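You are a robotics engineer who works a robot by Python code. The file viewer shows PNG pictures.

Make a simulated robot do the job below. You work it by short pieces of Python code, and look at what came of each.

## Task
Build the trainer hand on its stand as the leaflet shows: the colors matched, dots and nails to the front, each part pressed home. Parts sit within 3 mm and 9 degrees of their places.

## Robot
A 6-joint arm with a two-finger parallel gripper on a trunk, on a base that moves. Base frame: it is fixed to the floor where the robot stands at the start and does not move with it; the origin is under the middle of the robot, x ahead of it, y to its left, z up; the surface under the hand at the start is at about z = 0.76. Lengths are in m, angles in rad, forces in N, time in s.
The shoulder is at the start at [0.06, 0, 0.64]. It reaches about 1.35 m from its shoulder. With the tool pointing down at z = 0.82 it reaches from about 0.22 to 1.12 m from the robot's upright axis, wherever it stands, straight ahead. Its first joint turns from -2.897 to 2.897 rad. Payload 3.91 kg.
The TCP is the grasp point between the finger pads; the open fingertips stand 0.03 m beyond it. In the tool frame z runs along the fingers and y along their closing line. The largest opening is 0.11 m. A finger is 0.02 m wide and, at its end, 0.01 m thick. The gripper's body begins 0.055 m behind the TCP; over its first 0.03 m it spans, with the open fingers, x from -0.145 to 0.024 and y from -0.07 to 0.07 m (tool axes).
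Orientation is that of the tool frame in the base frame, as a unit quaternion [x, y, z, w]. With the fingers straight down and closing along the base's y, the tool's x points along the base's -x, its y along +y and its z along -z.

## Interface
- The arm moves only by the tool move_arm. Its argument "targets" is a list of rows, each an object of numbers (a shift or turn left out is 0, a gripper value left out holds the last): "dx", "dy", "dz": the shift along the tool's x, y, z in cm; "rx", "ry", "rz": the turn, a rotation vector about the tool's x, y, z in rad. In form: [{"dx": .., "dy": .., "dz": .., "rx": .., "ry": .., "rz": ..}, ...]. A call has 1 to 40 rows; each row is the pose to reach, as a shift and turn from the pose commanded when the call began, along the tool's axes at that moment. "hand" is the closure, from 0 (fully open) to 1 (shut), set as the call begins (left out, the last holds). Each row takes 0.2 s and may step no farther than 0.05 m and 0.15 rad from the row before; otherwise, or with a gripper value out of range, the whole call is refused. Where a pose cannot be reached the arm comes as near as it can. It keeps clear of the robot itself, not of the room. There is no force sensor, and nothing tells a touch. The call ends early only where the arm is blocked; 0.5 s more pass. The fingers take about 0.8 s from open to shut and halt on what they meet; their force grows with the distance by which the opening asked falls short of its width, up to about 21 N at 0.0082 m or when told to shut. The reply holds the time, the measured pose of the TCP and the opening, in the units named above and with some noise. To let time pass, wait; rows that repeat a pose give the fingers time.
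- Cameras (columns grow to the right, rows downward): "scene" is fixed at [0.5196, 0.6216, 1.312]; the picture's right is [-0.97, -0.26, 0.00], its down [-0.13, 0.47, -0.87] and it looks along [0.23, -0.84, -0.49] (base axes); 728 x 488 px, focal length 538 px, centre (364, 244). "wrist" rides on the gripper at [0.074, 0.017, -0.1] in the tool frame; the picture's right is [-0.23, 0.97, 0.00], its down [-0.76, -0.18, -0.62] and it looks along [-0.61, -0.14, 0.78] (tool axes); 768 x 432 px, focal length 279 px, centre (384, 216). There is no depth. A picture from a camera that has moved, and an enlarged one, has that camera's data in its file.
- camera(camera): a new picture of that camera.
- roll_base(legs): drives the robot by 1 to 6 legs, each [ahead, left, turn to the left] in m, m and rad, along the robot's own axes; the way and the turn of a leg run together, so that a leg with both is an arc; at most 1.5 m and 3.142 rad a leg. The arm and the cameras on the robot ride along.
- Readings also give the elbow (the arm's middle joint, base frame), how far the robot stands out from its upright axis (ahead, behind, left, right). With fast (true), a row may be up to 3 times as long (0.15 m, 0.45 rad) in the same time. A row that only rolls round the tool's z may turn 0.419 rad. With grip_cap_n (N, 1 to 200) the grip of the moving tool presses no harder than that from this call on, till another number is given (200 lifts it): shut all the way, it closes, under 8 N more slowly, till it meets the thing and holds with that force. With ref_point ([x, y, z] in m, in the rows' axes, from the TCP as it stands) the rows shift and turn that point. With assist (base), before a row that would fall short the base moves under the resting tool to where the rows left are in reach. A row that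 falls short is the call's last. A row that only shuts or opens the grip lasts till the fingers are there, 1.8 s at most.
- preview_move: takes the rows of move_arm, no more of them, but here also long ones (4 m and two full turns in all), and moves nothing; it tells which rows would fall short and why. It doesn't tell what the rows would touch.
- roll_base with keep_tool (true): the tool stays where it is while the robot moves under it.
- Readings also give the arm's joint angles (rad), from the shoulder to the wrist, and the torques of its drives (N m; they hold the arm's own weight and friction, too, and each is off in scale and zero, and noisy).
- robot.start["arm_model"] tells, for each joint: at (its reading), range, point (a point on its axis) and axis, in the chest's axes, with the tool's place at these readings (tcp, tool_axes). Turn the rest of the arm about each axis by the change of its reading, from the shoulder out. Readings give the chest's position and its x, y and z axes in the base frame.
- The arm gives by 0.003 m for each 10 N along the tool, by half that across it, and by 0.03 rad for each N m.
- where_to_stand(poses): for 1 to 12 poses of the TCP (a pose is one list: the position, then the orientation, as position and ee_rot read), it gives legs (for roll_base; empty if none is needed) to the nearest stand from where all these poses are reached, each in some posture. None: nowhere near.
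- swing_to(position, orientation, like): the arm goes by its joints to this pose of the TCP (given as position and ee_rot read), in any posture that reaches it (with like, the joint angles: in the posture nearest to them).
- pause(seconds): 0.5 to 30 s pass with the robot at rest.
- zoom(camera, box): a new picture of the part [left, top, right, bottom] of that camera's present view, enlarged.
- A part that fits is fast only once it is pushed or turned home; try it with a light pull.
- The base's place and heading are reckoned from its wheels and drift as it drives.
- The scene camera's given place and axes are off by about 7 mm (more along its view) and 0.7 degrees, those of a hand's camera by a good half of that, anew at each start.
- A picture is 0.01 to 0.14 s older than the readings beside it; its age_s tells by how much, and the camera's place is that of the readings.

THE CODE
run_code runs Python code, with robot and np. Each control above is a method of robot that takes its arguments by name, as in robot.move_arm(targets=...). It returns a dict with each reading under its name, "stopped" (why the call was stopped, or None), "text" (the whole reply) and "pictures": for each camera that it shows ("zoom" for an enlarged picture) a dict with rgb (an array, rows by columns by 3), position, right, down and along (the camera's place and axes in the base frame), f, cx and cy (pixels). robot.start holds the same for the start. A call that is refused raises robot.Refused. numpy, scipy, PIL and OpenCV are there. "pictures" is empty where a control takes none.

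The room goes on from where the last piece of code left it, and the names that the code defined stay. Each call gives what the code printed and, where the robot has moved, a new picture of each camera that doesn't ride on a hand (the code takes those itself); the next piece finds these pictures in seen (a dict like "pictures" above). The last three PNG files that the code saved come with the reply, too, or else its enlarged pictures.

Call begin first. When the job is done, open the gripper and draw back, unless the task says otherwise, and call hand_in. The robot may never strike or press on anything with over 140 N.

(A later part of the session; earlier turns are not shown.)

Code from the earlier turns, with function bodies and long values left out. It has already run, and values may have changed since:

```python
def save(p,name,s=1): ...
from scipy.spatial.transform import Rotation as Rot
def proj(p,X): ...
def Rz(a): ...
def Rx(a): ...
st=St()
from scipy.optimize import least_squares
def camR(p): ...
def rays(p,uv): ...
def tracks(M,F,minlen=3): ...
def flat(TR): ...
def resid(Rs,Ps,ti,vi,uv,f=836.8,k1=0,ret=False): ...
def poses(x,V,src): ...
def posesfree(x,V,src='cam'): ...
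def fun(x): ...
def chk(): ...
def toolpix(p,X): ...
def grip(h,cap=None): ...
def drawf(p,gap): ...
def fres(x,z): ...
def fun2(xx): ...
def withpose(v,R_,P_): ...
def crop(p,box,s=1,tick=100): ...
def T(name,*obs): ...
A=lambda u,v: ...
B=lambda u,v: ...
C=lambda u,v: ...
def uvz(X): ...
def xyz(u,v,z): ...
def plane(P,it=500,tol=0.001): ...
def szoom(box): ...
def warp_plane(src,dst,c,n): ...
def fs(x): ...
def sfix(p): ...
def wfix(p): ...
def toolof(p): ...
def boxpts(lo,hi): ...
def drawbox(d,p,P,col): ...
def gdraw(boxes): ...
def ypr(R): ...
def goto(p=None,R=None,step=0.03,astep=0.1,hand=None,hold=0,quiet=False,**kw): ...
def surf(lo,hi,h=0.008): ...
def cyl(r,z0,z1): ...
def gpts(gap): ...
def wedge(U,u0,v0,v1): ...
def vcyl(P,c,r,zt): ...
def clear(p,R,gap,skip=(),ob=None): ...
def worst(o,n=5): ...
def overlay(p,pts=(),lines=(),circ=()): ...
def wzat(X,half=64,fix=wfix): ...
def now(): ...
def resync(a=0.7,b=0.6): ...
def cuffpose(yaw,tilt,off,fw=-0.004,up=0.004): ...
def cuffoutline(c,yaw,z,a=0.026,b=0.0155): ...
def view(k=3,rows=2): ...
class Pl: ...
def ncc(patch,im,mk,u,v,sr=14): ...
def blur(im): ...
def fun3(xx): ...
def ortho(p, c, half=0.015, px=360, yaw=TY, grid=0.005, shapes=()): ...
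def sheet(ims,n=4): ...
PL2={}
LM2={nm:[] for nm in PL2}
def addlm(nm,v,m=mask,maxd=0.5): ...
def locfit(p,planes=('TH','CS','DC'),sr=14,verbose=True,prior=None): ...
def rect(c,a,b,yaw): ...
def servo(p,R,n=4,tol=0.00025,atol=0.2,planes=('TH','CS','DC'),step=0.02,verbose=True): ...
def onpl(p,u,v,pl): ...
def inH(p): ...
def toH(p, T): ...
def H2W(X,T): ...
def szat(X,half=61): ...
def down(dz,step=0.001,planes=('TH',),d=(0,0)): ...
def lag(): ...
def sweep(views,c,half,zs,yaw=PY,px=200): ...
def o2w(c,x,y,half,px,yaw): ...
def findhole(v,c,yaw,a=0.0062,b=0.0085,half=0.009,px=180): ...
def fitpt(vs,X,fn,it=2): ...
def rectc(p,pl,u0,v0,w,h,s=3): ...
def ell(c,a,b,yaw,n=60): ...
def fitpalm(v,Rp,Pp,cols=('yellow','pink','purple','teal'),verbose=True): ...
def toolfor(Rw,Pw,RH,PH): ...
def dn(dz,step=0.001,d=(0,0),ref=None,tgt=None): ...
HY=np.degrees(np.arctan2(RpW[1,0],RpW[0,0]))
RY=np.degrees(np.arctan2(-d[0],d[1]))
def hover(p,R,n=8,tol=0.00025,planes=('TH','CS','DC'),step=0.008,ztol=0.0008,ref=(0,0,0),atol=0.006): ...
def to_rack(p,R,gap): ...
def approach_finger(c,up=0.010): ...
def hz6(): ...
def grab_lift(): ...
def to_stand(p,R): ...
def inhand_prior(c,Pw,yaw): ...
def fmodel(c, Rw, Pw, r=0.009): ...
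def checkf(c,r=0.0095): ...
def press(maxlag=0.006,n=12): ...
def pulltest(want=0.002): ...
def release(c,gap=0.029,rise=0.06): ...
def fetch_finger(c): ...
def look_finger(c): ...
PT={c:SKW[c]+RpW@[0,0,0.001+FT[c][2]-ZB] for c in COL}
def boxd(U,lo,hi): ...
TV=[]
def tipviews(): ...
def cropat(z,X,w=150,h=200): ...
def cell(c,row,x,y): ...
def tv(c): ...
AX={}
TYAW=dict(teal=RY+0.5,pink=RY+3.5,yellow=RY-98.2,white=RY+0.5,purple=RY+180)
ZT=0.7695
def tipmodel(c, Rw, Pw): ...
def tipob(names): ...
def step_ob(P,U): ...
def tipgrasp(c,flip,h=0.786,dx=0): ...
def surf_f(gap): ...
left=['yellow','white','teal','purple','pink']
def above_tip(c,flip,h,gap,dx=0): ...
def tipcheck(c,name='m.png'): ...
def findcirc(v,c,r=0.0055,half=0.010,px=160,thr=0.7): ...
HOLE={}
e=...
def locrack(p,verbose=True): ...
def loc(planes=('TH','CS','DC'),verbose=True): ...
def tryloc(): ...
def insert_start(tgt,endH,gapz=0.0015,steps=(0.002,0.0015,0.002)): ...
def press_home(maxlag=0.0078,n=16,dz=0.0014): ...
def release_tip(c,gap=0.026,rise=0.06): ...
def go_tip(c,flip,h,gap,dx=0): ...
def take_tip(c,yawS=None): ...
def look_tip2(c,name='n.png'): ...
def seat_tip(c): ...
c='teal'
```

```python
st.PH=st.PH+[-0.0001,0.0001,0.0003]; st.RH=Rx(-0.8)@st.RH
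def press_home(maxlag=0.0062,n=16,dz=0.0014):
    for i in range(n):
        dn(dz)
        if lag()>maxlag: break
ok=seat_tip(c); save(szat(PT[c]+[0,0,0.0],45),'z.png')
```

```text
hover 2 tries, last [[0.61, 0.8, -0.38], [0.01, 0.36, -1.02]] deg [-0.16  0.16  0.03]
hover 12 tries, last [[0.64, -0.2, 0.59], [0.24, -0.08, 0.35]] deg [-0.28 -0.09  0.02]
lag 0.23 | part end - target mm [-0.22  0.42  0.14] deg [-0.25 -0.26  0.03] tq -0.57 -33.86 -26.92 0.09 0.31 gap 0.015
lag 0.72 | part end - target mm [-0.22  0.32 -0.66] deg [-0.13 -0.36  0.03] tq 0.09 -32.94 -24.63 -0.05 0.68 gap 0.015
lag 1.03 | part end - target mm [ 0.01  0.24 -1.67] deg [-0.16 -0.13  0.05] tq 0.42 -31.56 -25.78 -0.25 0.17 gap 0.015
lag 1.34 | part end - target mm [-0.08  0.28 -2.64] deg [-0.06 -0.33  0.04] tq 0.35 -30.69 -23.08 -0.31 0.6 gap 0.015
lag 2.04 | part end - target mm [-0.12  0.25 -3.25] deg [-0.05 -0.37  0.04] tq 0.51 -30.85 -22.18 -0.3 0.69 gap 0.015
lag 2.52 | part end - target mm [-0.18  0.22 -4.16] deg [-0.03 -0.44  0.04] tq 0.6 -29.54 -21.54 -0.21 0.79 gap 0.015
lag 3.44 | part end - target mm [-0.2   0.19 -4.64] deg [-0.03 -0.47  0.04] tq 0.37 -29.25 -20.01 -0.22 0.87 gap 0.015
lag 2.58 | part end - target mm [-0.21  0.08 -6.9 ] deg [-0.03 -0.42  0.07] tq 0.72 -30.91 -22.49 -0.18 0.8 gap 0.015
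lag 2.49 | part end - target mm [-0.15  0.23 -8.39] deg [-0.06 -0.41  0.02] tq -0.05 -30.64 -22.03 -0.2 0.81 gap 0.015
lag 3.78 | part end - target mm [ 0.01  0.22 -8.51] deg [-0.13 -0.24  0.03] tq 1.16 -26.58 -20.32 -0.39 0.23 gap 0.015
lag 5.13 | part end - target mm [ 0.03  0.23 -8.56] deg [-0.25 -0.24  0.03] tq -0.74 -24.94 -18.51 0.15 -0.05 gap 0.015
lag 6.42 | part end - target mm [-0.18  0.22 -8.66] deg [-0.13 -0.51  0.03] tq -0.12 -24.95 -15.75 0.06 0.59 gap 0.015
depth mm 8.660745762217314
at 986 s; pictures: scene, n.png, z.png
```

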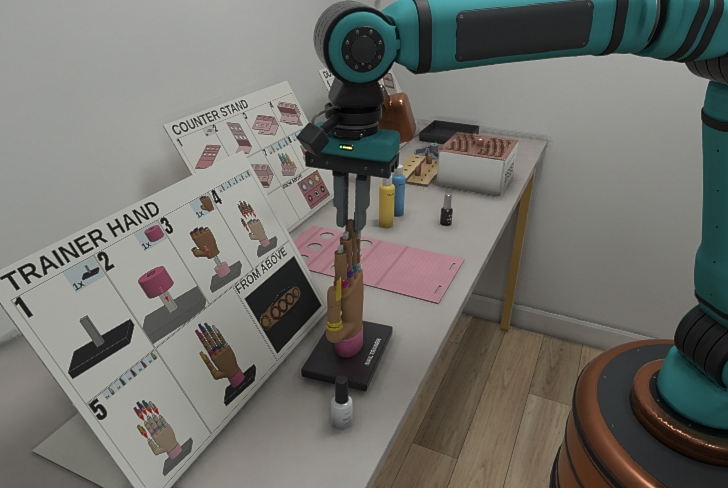

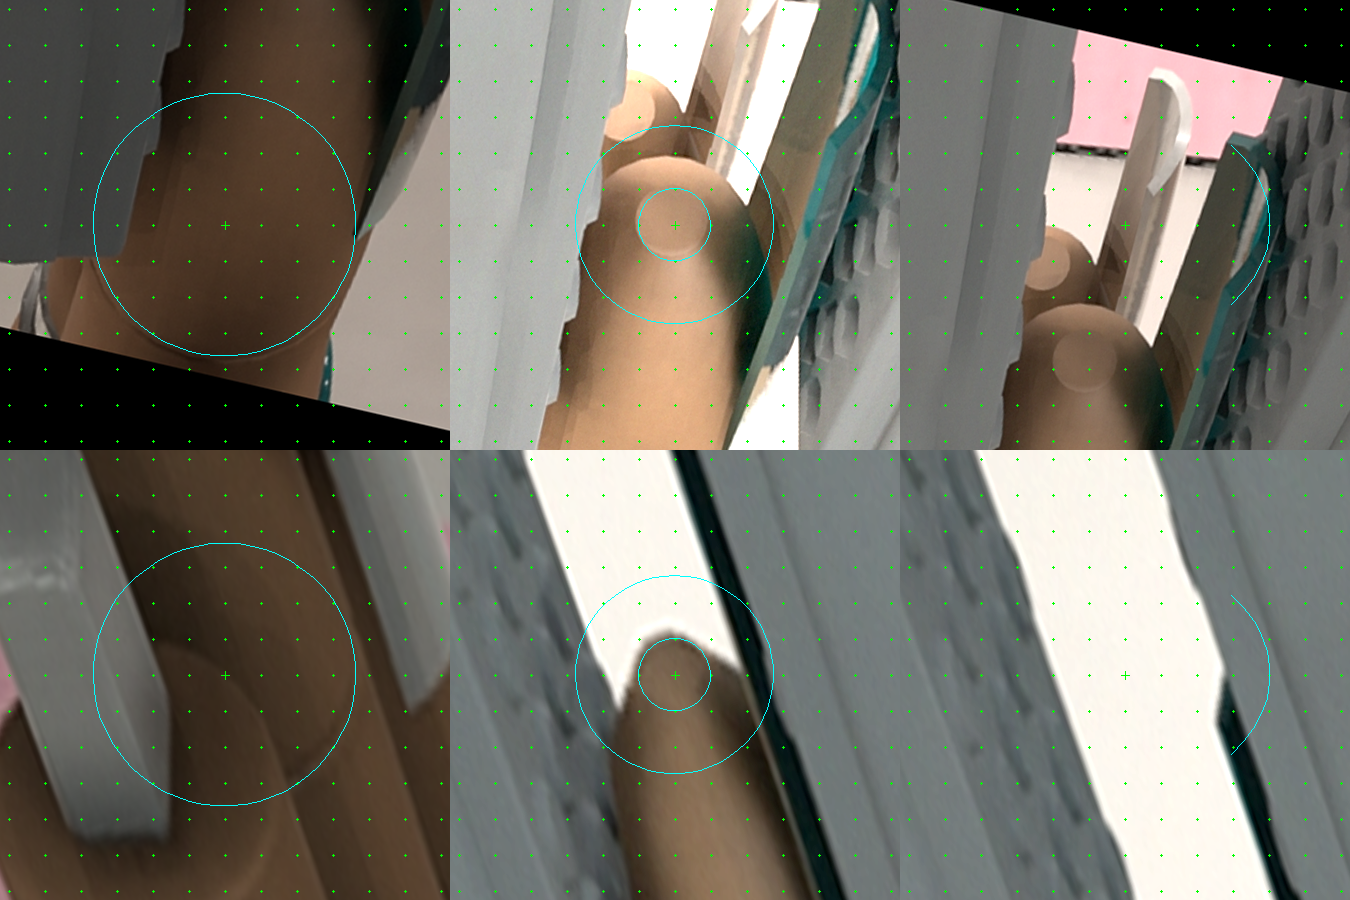

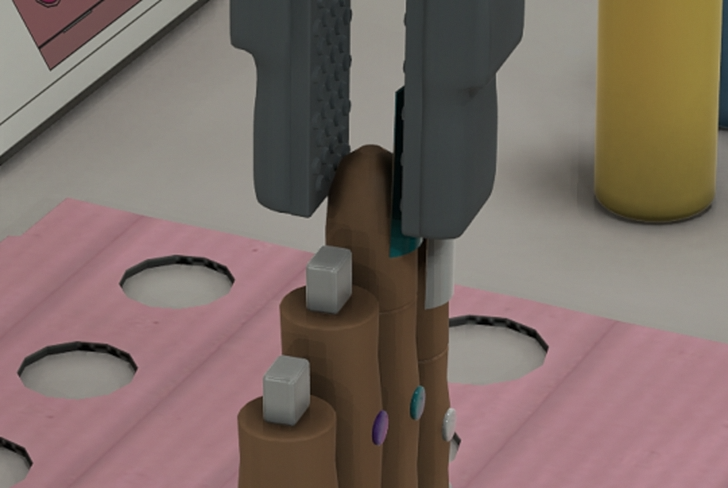

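```python
release_tip(c,0.025,0.08)
c='purple'; vs=tv(c)
print('nail top',sweep([vs[i] for i in(1,3,4,5)],AX[c]+Rz(RY)@[0.0075,0,0],0.004,np.arange(0.807,0.814,0.0002)))
P0=np.r_[AX[c][:2],ZT]; L=tipmodel(c,Rz(TYAW[c]),P0)
save(sheet([ortho(v,P0+[0,0,0.0412],0.0125,250,RY,0.002,[L[1]]) for v in vs]+[ortho(v,P0,0.0125,250,RY,0.002,[L[0]]) for v in vs]+[ortho(v,AX[c],0.0125,250,RY,0.002,[ell(AX[c],.0055,.0055,0)]) for v in vs],6),'m.png')
```

```text
lag 0.98 | part end - target mm [-0.22  0.18 -8.68] deg [-0.13 -0.38  0.04] tq 0.81 -32.71 -23.88 -0.22 0.65 gap 0.015
gap 0.0248 None
nail top (np.float64(0.8111999999999996), np.float32(0.097927354))
at 991 s; pictures: scene, m.png
```

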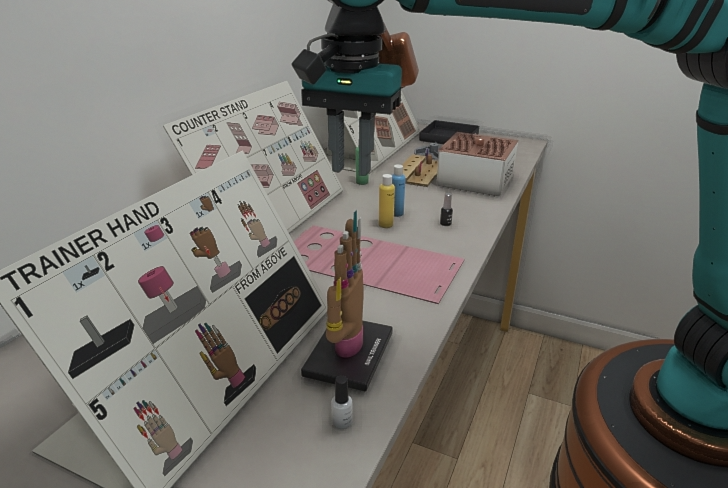

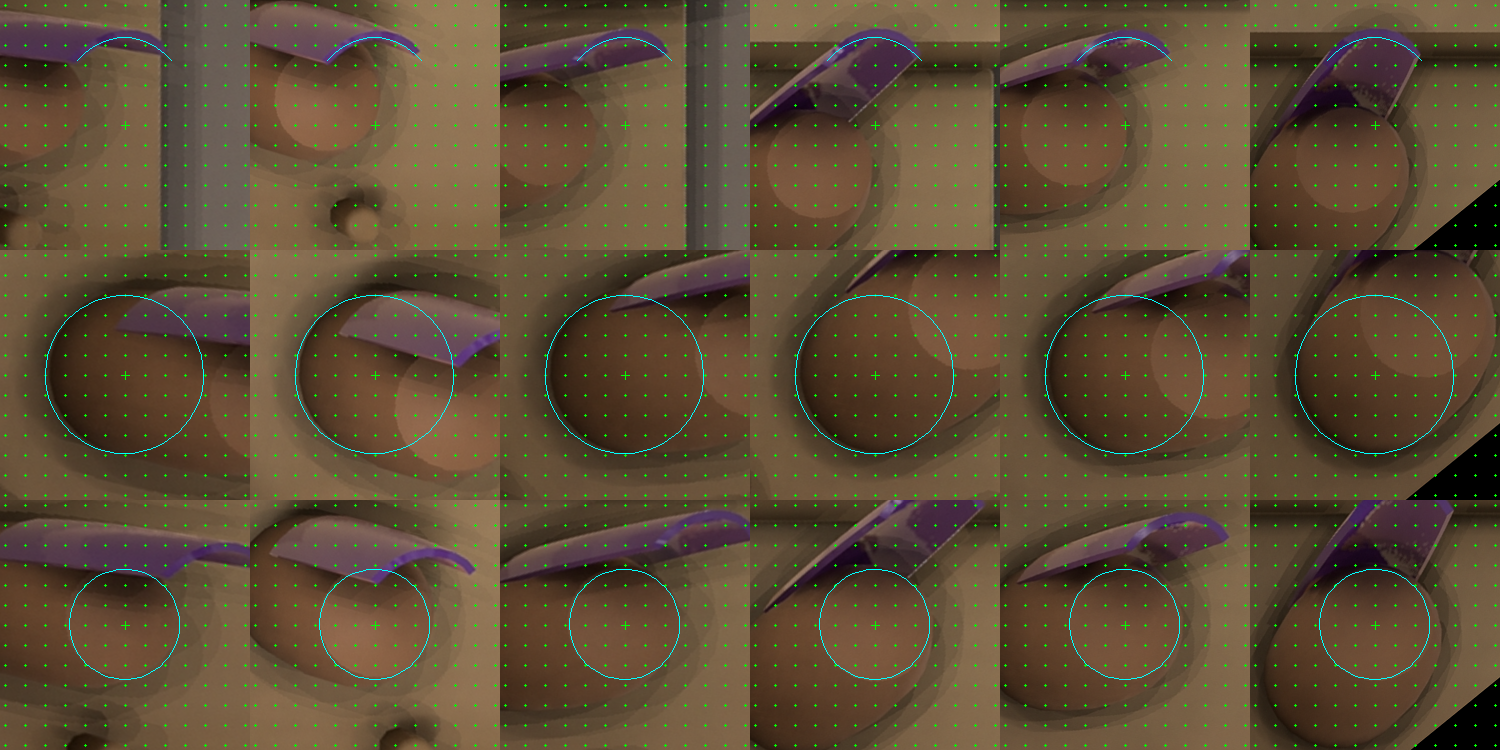

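```python
TYAW['purple']=RY+183.5
go_tip(c,0,0.785,0.025)
```

```text
[('fing-step', 6), ('cop-dust', 6), ('body-dust', 8), ('fing-table', 25)]
rack loc failed
Traceback (most recent call last):
  File "code97", line 6, in go_tip
    st.rack=True; above_tip(c,flip,h,gap,dx)
                  ~~~~~~~~~^^^^^^^^^^^^^^^^^
  File "code86", line 8, in above_tip
    hover(np.r_[p[:2],0.846],R,n=6,tol=0.0005,step=0.015)
    ~~~~~^^^^^^^^^^^^^^^^^^^^^^^^^^^^^^^^^^^^^^^^^^^^^^^^
  File "code63", line 5, in hover
    q=loc(planes,False); st.q=q; tp,tR=q['T']
  File "code87", line 41, in loc
    q=locrack(v,verbose); assert q is not None
                                 ^^^^^^^^^^^^^
AssertionError
at 1005 s; pictures: scene, 4075_zoom.png, 4076_zoom.png, 4077_zoom.png
```

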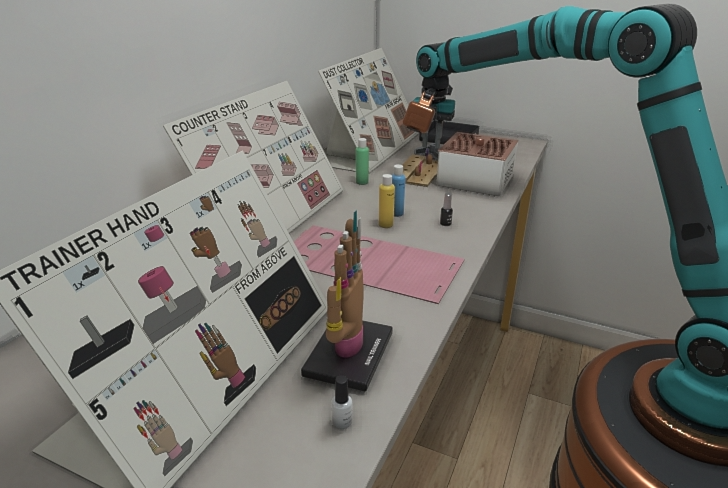

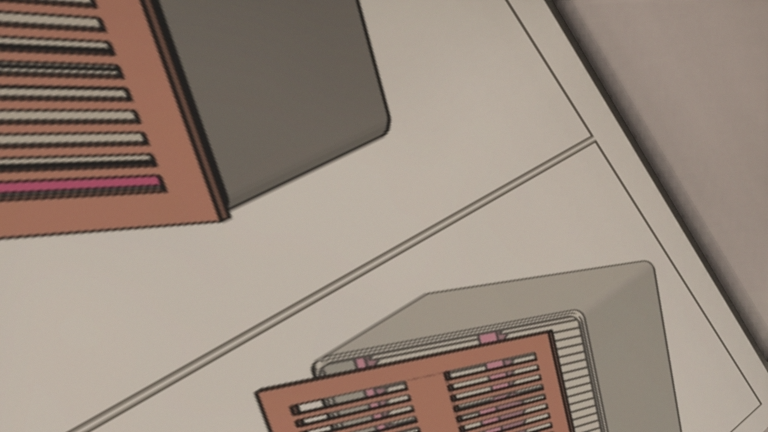

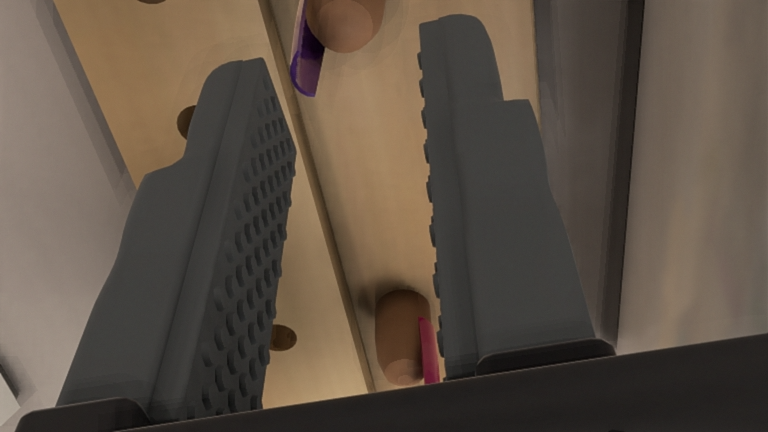

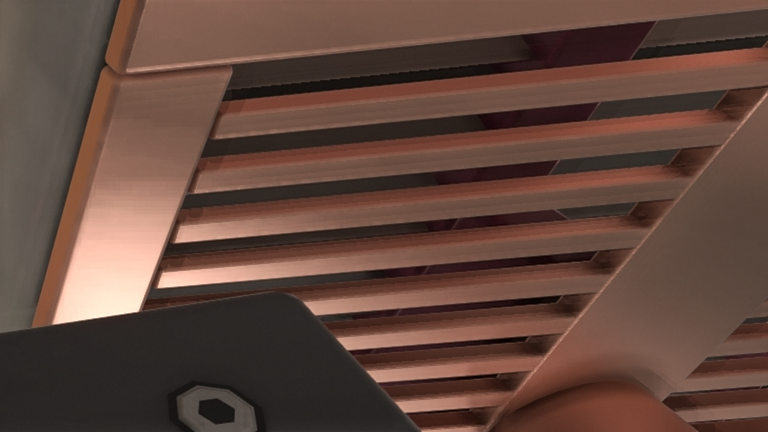

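```python
st.rack=False
hover(np.r_[st.pG[:2],0.846],st.RG,n=6,tol=0.0005)
goto(np.r_[st.pG[:2],0.830],step=0.003,quiet=True); assert tryloc()
e=st.q['T'][0]-st.p; assert np.abs(e[:2]).max()<0.0017
hover(st.pG,st.RG,n=5,tol=0.0005,step=0.002); print(st.r['joint torques']); tipcheck(c,'a.png')
```

```text
hover 3 tries, last [[-0.47, -0.15, -0.02], [0.16, -0.08, 0.19]] deg [ 0.14  0.01 -0.1 ]
loc failed {'TH': 0, 'CS': 0, 'DC': 4}
no loc [-0.4, -40.62, 0.02, -27.17, 0.13, -0.08, 0.08]
Traceback (most recent call last):
  File "code106", line 4, in <module>
    goto(np.r_[st.pG[:2],0.830],step=0.003,quiet=True); assert tryloc()
                                                               ~~~~~~^^
AssertionError
at 1010 s; pictures: scene, 4108_zoom.png, 4109_zoom.png, 4110_zoom.png
```

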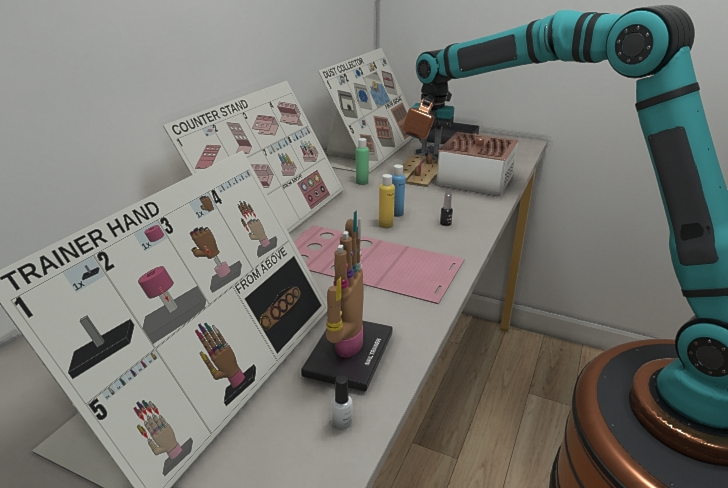

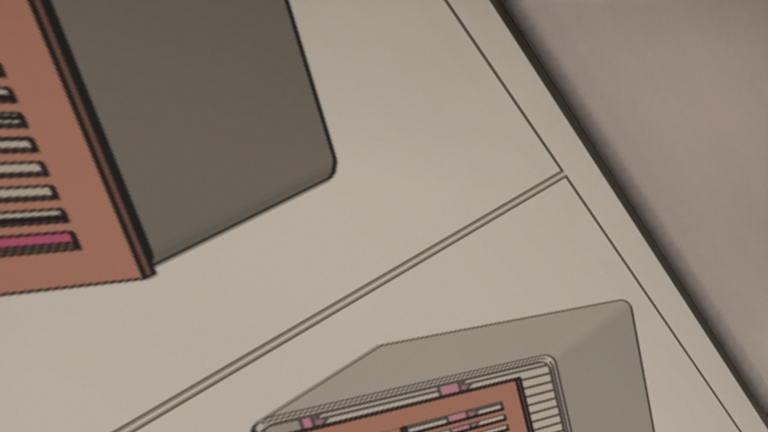

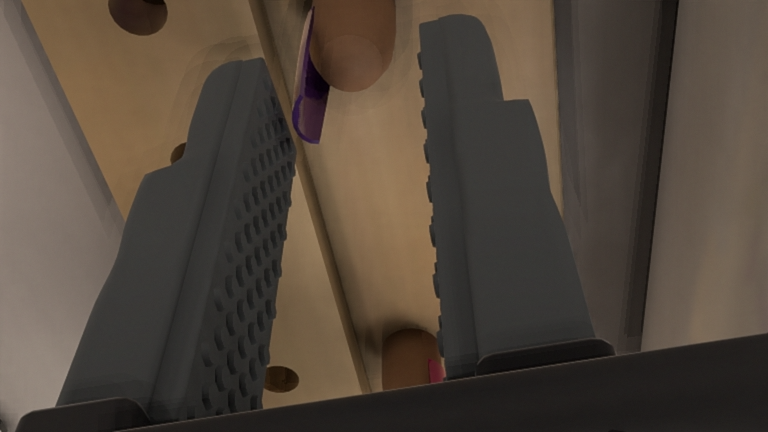

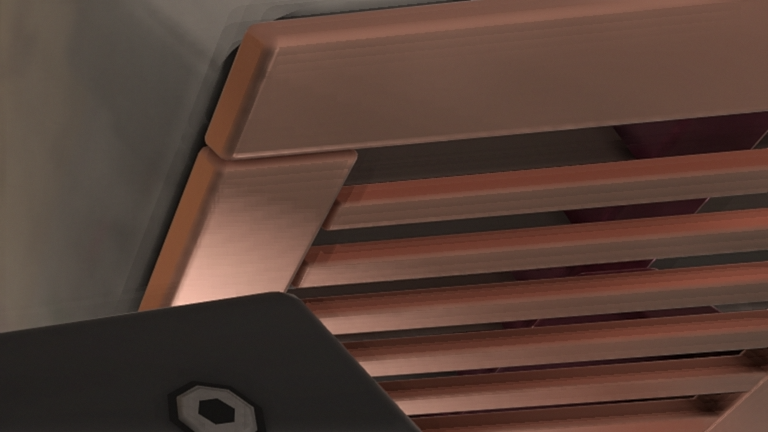

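```python
for q_,_ in TV[-2:]: addlm('DC',q_)
def loccomb(p,verbose=True):
    q=p
    for sr in(12,5):
        ob=[(X,findcirc(q,X)) for X in HOLE.values()]; ob=[(X,proj(q,r_[0])) for X,r_ in ob if r_]; nh=len(ob)
        pl=PL2['DC']; im,mk=pl.rect(q); im=blur(im)
        for l in LM2['DC']:
            if (q['position']-l['X'])@q['along']>0: continue
            t=ncc(l['patch'],im,mk,*l['uv'],sr)
            if t is not None: ob.append((l['X'],proj(q,pl.X(t)[0])))
        if len(ob)<2: return None
        Xs=np.array([o[0] for o in ob]); qs=np.array([o[1] for o in ob]); R_=camR(p); P_=np.array(p['position'])
        mk_=lambda x:withpose(p,Rot.from_rotvec(x[:3]).as_matrix()@R_,P_+x[3:])
        so=least_squares(lambda x:np.r_[(proj(mk_(x),Xs)-qs).ravel()/0.35,x[:3]/0.0007,x[3:]/0.0015],np.zeros(6),x_scale=1e-3,loss='soft_l1',f_scale=2); q=mk_(so.x)
    if verbose: print('loc holes',nh,'all',len(ob),'res %.2f'%(np.median(np.abs(so.fun[:-6]))*.35),np.round(so.x[3:]*1e3,2))
    return q
locrack=loccomb; st.rack=True
assert tryloc(); e=st.q['T'][0]-st.p; assert np.abs(e[:2]).max()<0.0017
hover(st.pG,st.RG,n=5,tol=0.0005,step=0.002); print(st.r['joint torques']); tipcheck(c,'a.png')
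```

```text
loc holes 2 all 9 res 0.14 [-1.79 -2.16 -0.16]
pos err [-0.66  0.71 -0.24] [0.02, -40.91, 0.96, -26.84, 0.17, -0.1, 0.07]
hover 4 tries, last [[-0.8, 0.55, -0.52], [0.03, -0.18, -0.25]] deg [ 0.05 -0.05 -0.19]
[0.17, -40.99, 0.15, -26.82, 0.17, -0.08, 0.1]
gap 0.0248
at 1015 s; pictures: scene, a.png
```

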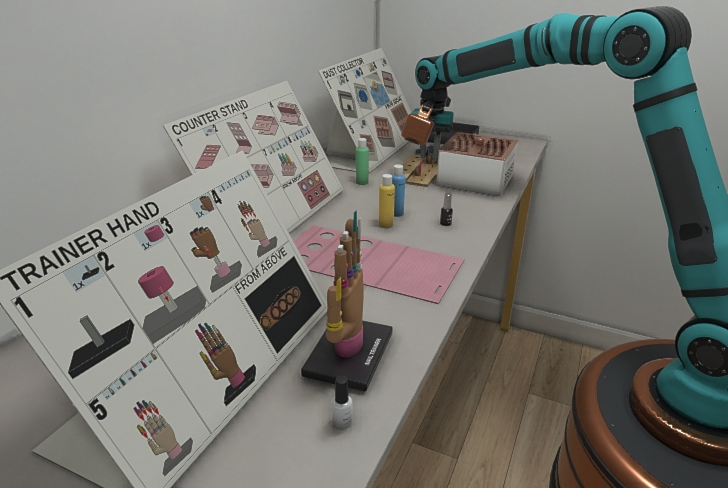

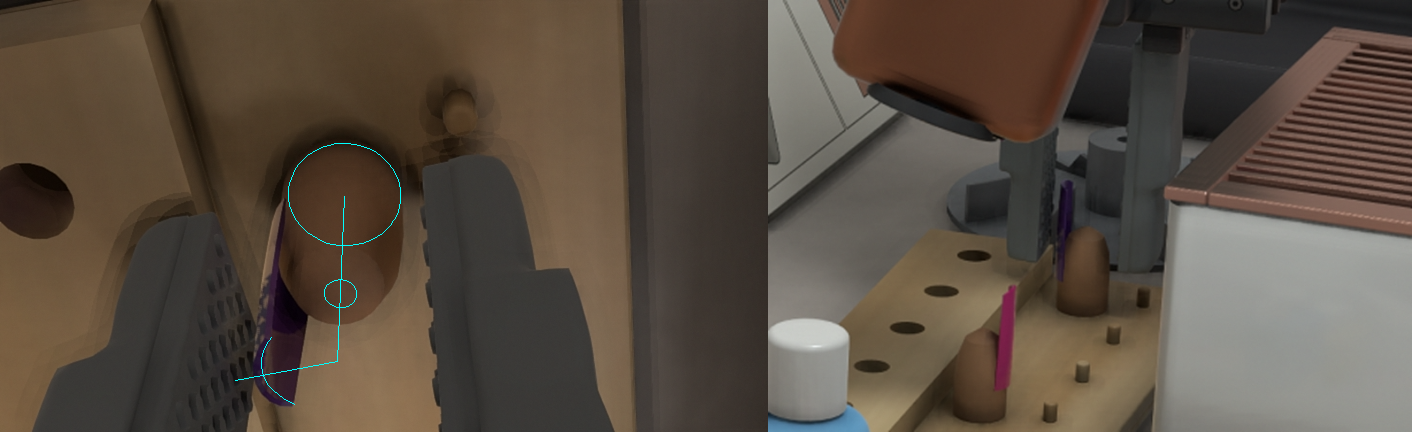

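```python
print(c, left)
take_tip(c)
```

```text
purple ['purple', 'pink']
gap 0.0163 None
gap 0.0156 None
loc holes 1 all 4 res 0.16 [-1.61 -2.16  0.77]
pos err [-0.2  -0.33  0.2 ] [-0.26, -39.17, 0.73, -25.37, 0.18, -0.2, 0.12]
[-0.04, -40.6, 0.71, -26.44, 0.19, -0.08, 0.08]
0.0156 [-0.91, -40.64, 0.49, -26.91, 0.17, 0.0, 0.1]
[ 0.0002  0.0007 -0.0457] [90.0158  0.241   0.1772]
hover 2 tries, last [[0.38, -1.0, -0.47], [0.23, 0.78, -0.1]] deg [ 0.14 -0.14 -0.14]
at 1036 s; pictures: scene, m.png, n.png
```

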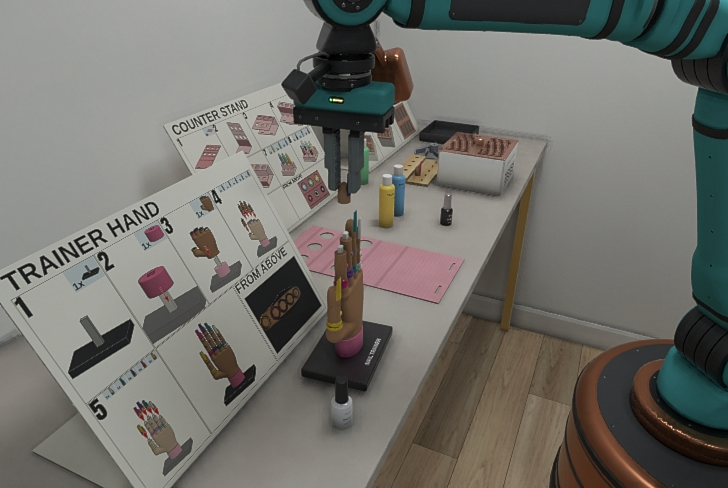

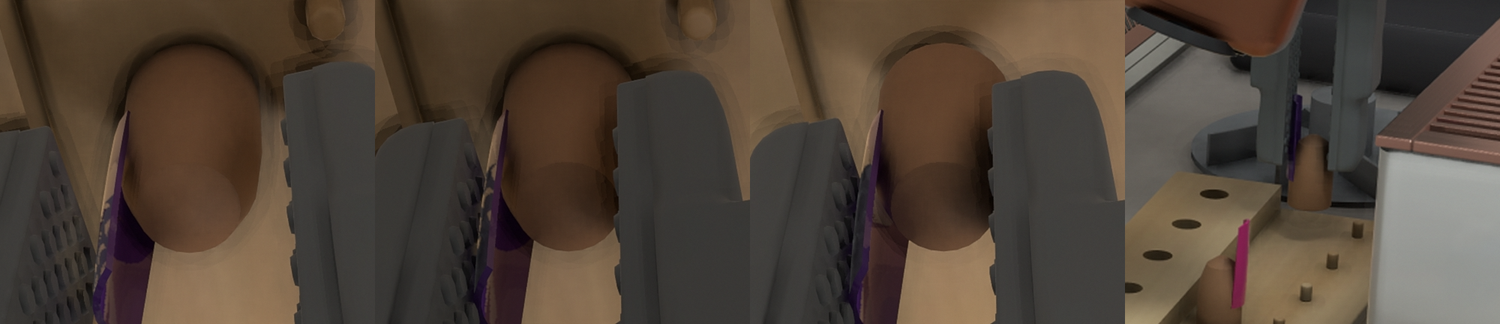

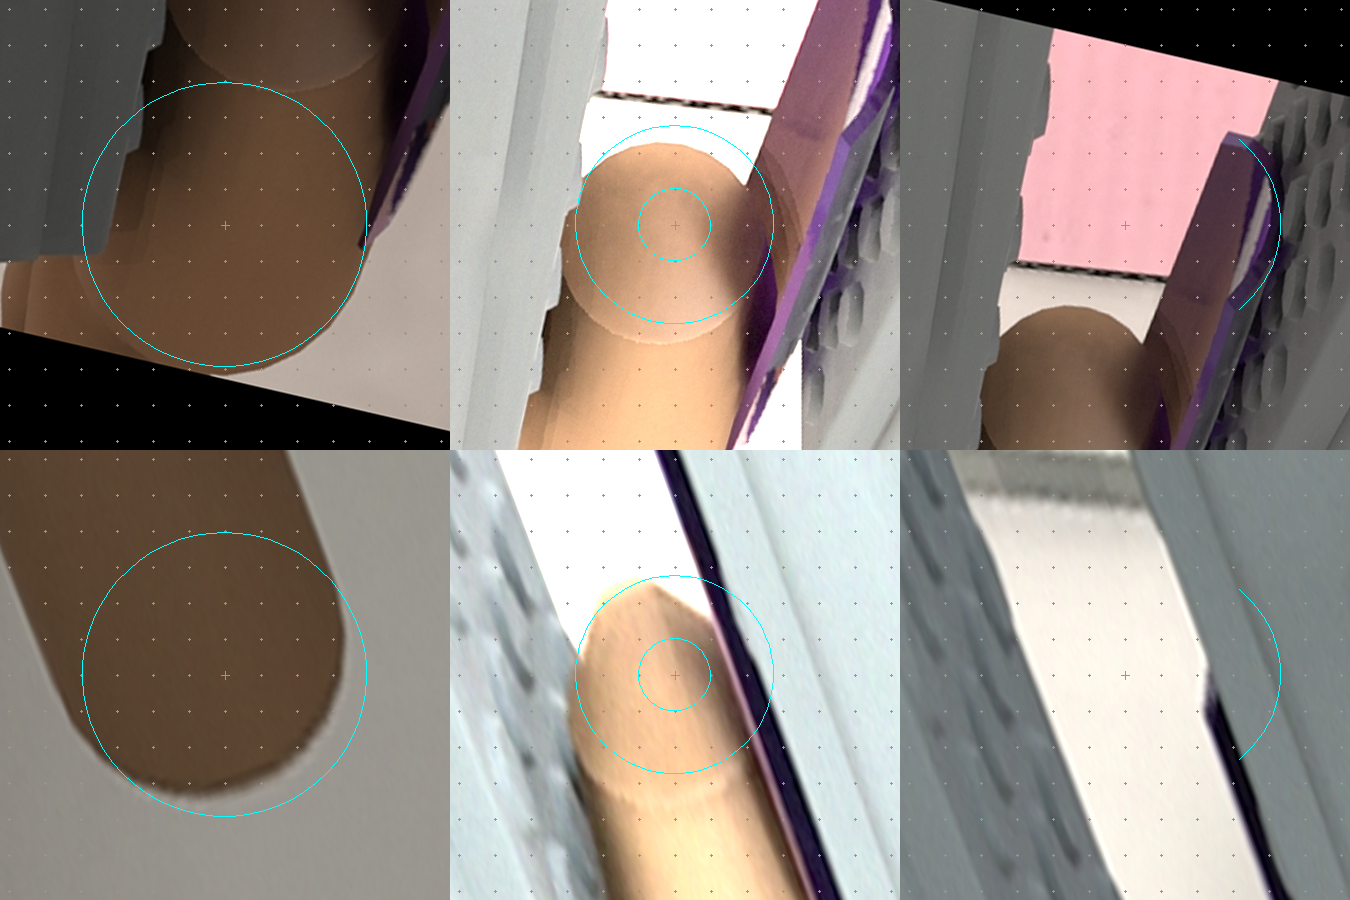

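```python
st.PH=st.PH+[-0.0003,0.0001,0.0004]; st.RH=Rx(-0.8)@st.RH
ok=seat_tip(c); print(ok); save(szat(PT[c],45),'z.png')
```

```text
hover 2 tries, last [[0.25, 1.26, 0.34], [0.15, -0.29, -0.6]] deg [-0.19 -0.28 -0.17]
hover 12 tries, last [[-0.21, -0.58, 0.35], [-0.14, 0.22, -0.25]] deg [-0.02 -0.17  0.17]
lag -0.39 | part end - target mm [-0.22 -0.04 -0.48] deg [-0.04 -0.12  0.19] tq 0.45 -33.26 -27.51 -0.27 -0.39 gap 0.0156
lag -0.51 | part end - target mm [-0.18  0.04 -1.9 ] deg [-0.13 -0.11  0.17] tq -0.94 -32.15 -26.56 0.02 -0.38 gap 0.0156
lag 0.26 | part end - target mm [-0.21 -0.03 -2.43] deg [-0.05 -0.14  0.19] tq -0.5 -32.04 -25.24 0.17 -0.26 gap 0.0156
lag 1.32 | part end - target mm [-0.25 -0.16 -2.67] deg [ 0.01 -0.17  0.21] tq 0.29 -31.58 -24.49 -0.18 -0.2 gap 0.0156
lag 1.79 | part end - target mm [-0.21 -0.08 -3.51] deg [ 0.01 -0.17  0.18] tq 0.14 -31.13 -23.53 -0.25 -0.07 gap 0.0156
lag 2.40 | part end - target mm [-0.26 -0.13 -4.29] deg [ 0.05 -0.21  0.18] tq 0.73 -30.27 -22.16 -0.23 -0.14 gap 0.0156
lag 1.68 | part end - target mm [-0.27 -0.16 -6.41] deg [ 0.04 -0.21  0.19] tq 0.44 -31.04 -22.79 -0.31 0.05 gap 0.0156
lag 2.22 | part end - target mm [-0.27 -0.14 -7.27] deg [ 0.04 -0.21  0.19] tq 0.15 -30.21 -23.02 -0.2 -0.07 gap 0.0156
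lag 2.20 | part end - target mm [-0.19 -0.2  -8.7 ] deg [ 0.07 -0.21  0.19] tq 0.79 -29.69 -22.98 -0.25 -0.05 gap 0.0156
lag 3.55 | part end - target mm [-0.18 -0.18 -8.74] deg [ 0.09 -0.25  0.19] tq 0.31 -27.97 -21.12 -0.27 -0.01 gap 0.0156
lag 4.90 | part end - target mm [-0.19 -0.2  -8.79] deg [ 0.11 -0.29  0.19] tq 0.3 -26.89 -18.5 -0.16 0.01 gap 0.0156
lag 6.10 | part end - target mm [-0.23 -0.13 -8.98] deg [ 0.12 -0.42  0.19] tq 0.52 -24.03 -15.45 -0.19 0.06 gap 0.0156
lag 7.42 | part end - target mm [-0.14 -0.15 -9.07] deg [ 0.13 -0.49  0.19] tq -0.02 -22.7 -14.15 -0.13 0.06 gap 0.0156
depth mm 9.065528896450182
True
at 1066 s; pictures: scene, n.png, z.png
```

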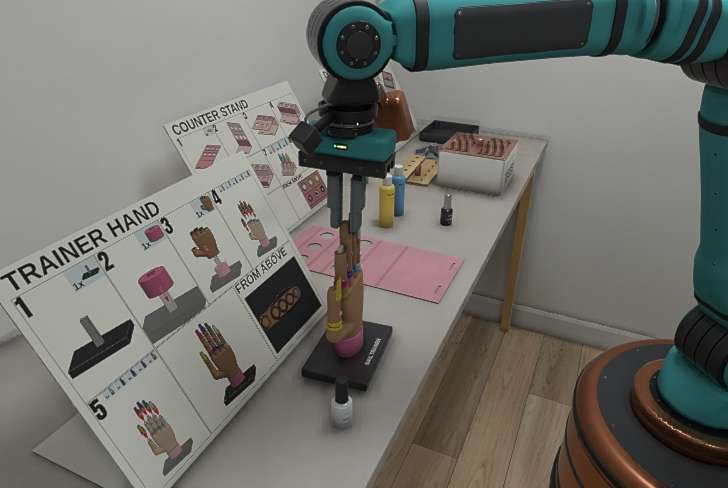

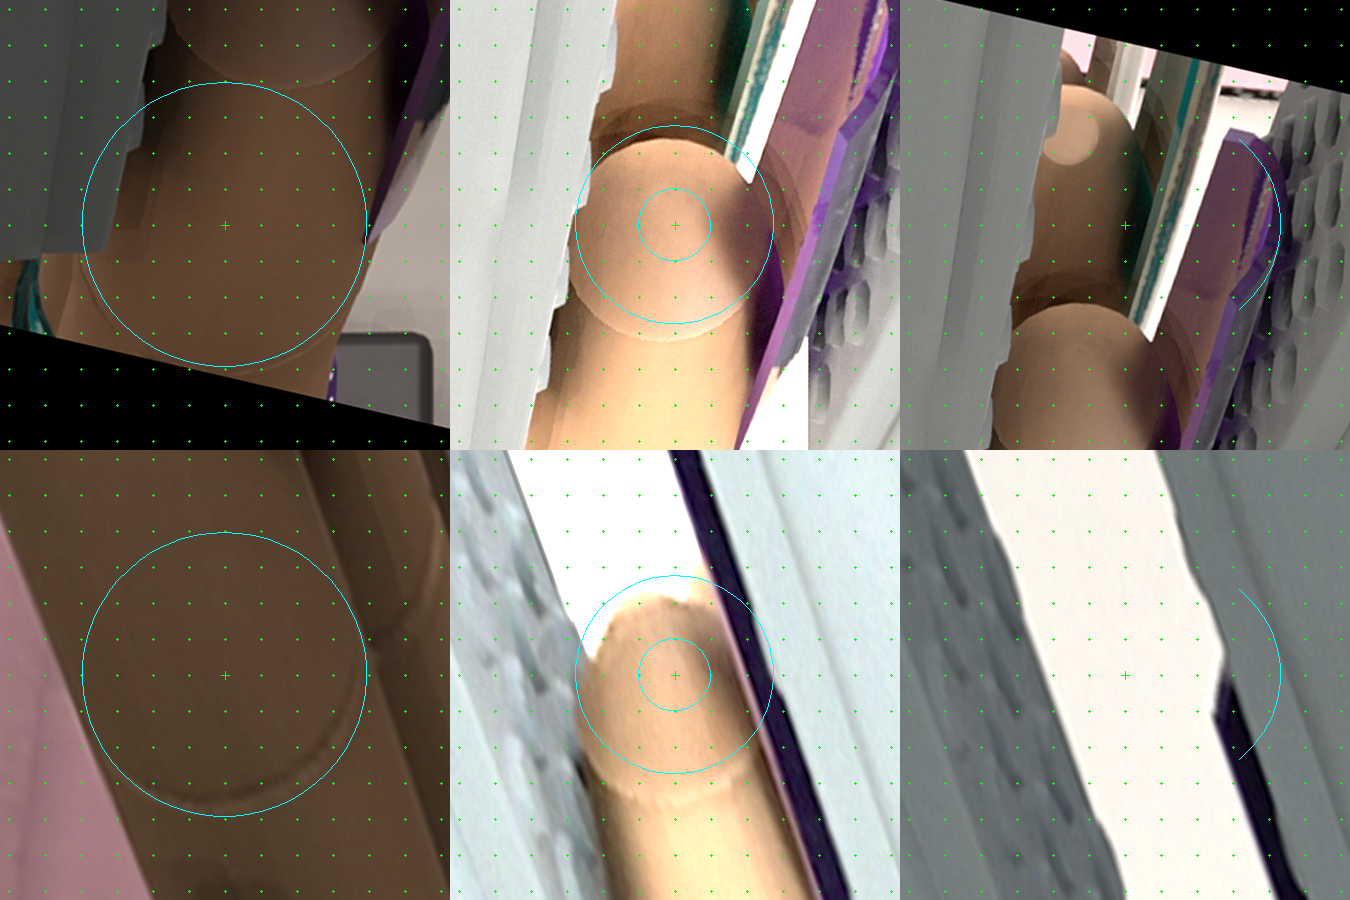

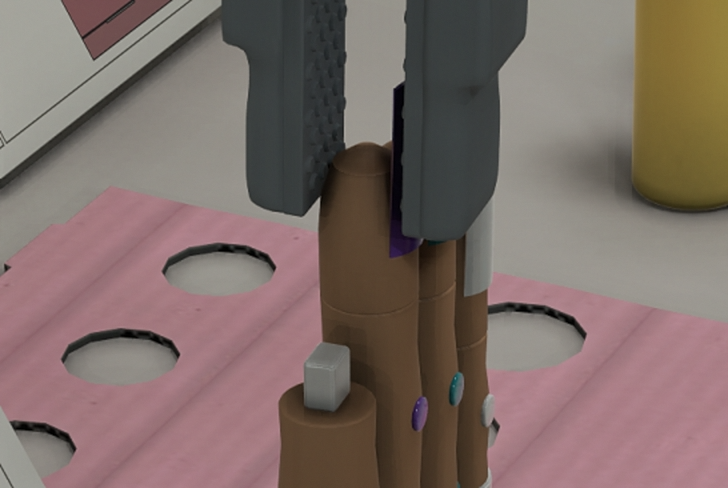

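```python
release_tip(c,0.025,0.08); print(st.p); save(szat(PT['purple']+[0,0,0.005],50),'z.png')
c='pink'; go_tip(c,0,0.785,0.025)
```

```text
lag 1.08 | part end - target mm [-0.01 -0.03 -8.99] deg [-0.03 -0.2   0.16] tq -0.2 -30.88 -23.21 -0.11 -0.22 gap 0.0156
gap 0.0246 None
[0.6961 0.0105 1.0943]
[('fing-step', 6), ('body-dust', 6), ('cop-dust', 25), ('fing-table', 25)]
hover 3 tries, last [[-0.23, -0.71, 0.06], [0.13, 0.3, 0.47]] deg [-0.11  0.13  0.17]
loc holes 2 all 29 res 0.10 [ 1.08 -1.24  0.66]
pos err [-0.41  1.26  0.21] [-0.14, -37.59, 0.47, -26.85, -0.03, -0.2, 0.01]
hover 1 tries, last [[0.14, 0.4, 0.56]] deg [-0.14  0.17  0.14]
[0.24, -37.74, 0.44, -26.37, -0.11, -0.18, 0.08]
gap 0.0246
at 1092 s; pictures: scene, z.png, a.png
```

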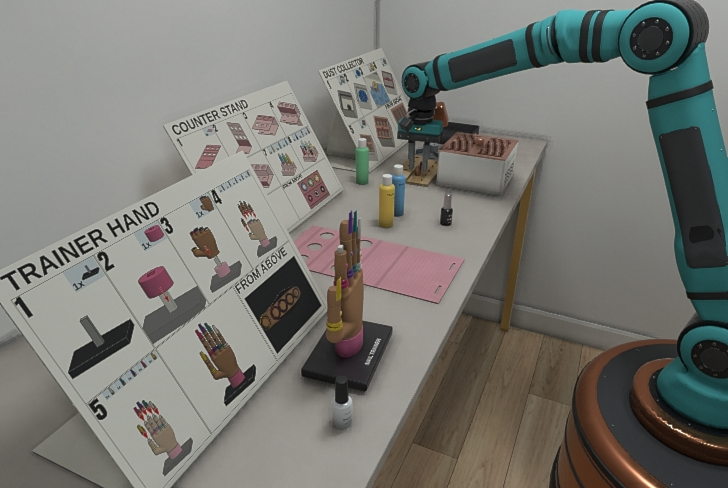

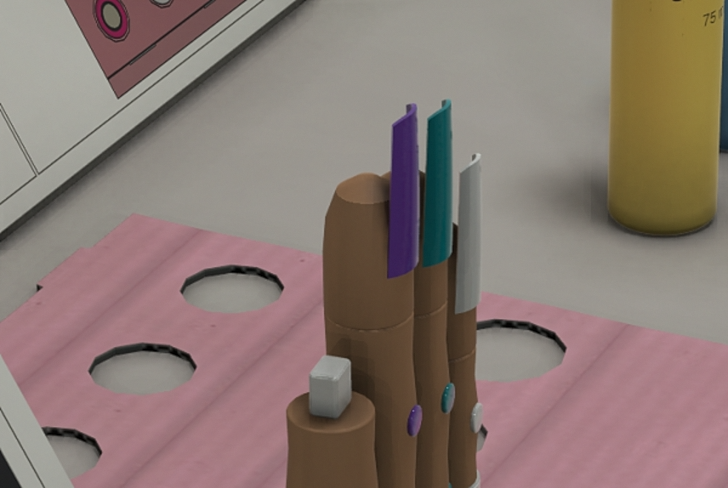

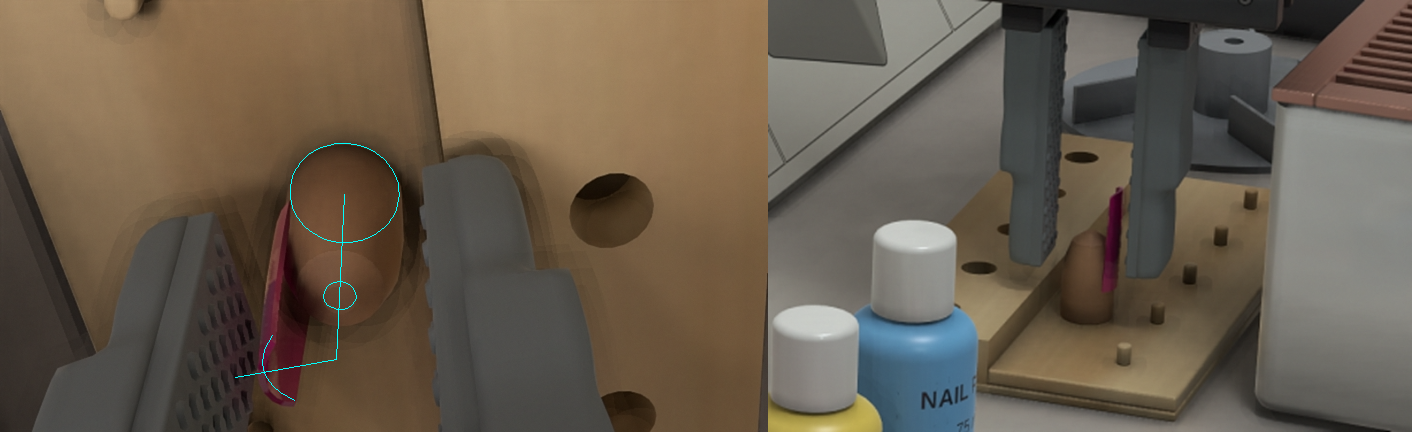

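```python
take_tip(c)
```

```text
gap 0.016 None
gap 0.0152 None
loc holes 4 all 20 res 0.11 [ 2.09 -1.56 -0.07]
pos err [-0.51  0.48  0.77] [-0.01, -37.88, 0.17, -26.81, -0.09, -0.28, 0.15]
[0.1, -37.67, 0.43, -27.18, -0.07, -0.1, 0.14]
0.0152 [0.11, -37.58, 0.89, -27.16, -0.08, -0.14, 0.08]
[ 0.0002  0.0014 -0.0463] [89.8551  0.2549  0.3471]
hover 2 tries, last [[0.41, -1.53, -1.23], [-0.58, -0.71, 0.38]] deg [-0.17 -0.14 -0.15]
at 1111 s; pictures: scene, m.png, n.png
```

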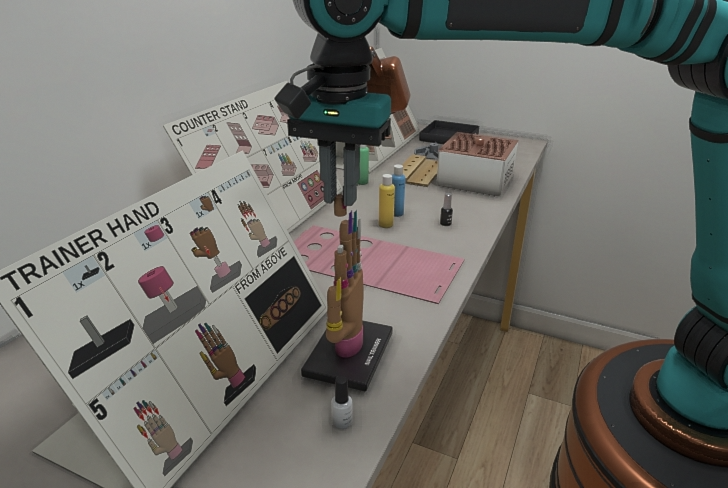

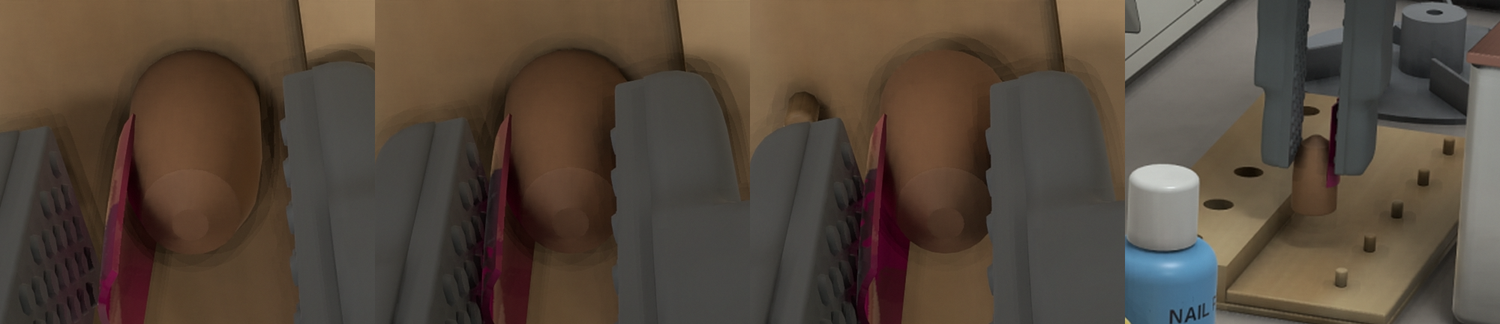

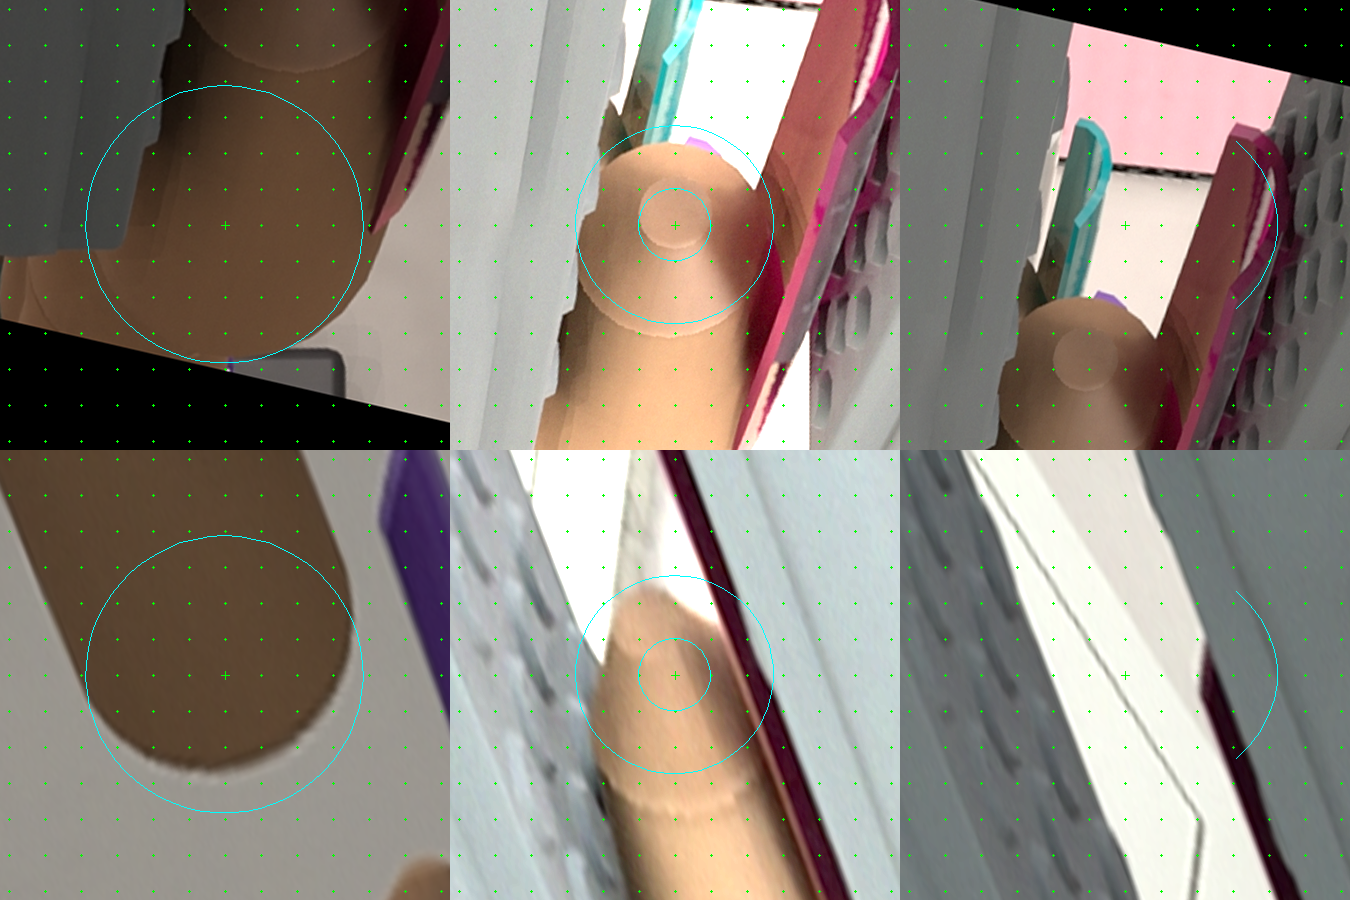

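```python
st.PH=st.PH+[-0.0003,-0.0005,0.0008]; st.RH=Rx(-1.3)@st.RH
pE,RI=toolfor(Rz(HY),PT[c],st.RH,st.PH)
hover(pE+[0,0,0.03],RI,n=2,tol=0.0008,step=0.006,ref=st.PH)
hover(pE+[0,0,0.014],RI,n=3,tol=0.0006,step=0.004,ref=st.PH); print(st.r['joint torques'])
look_tip2(c); save(szat(PT[c]+[0,0,0.025],45),'z.png')
```

```text
hover 2 tries, last [[0.29, -0.19, 0.24], [-0.11, -0.78, 0.6]] deg [-0.32 -0.18 -0.15]
hover 1 tries, last [[-0.02, -0.35, 0.47]] deg [-0.34 -0.18 -0.16]
[0.2, -34.33, 0.64, -26.91, -0.08, -0.01, 0.16]
at 1115 s; pictures: scene, n.png, z.png
```

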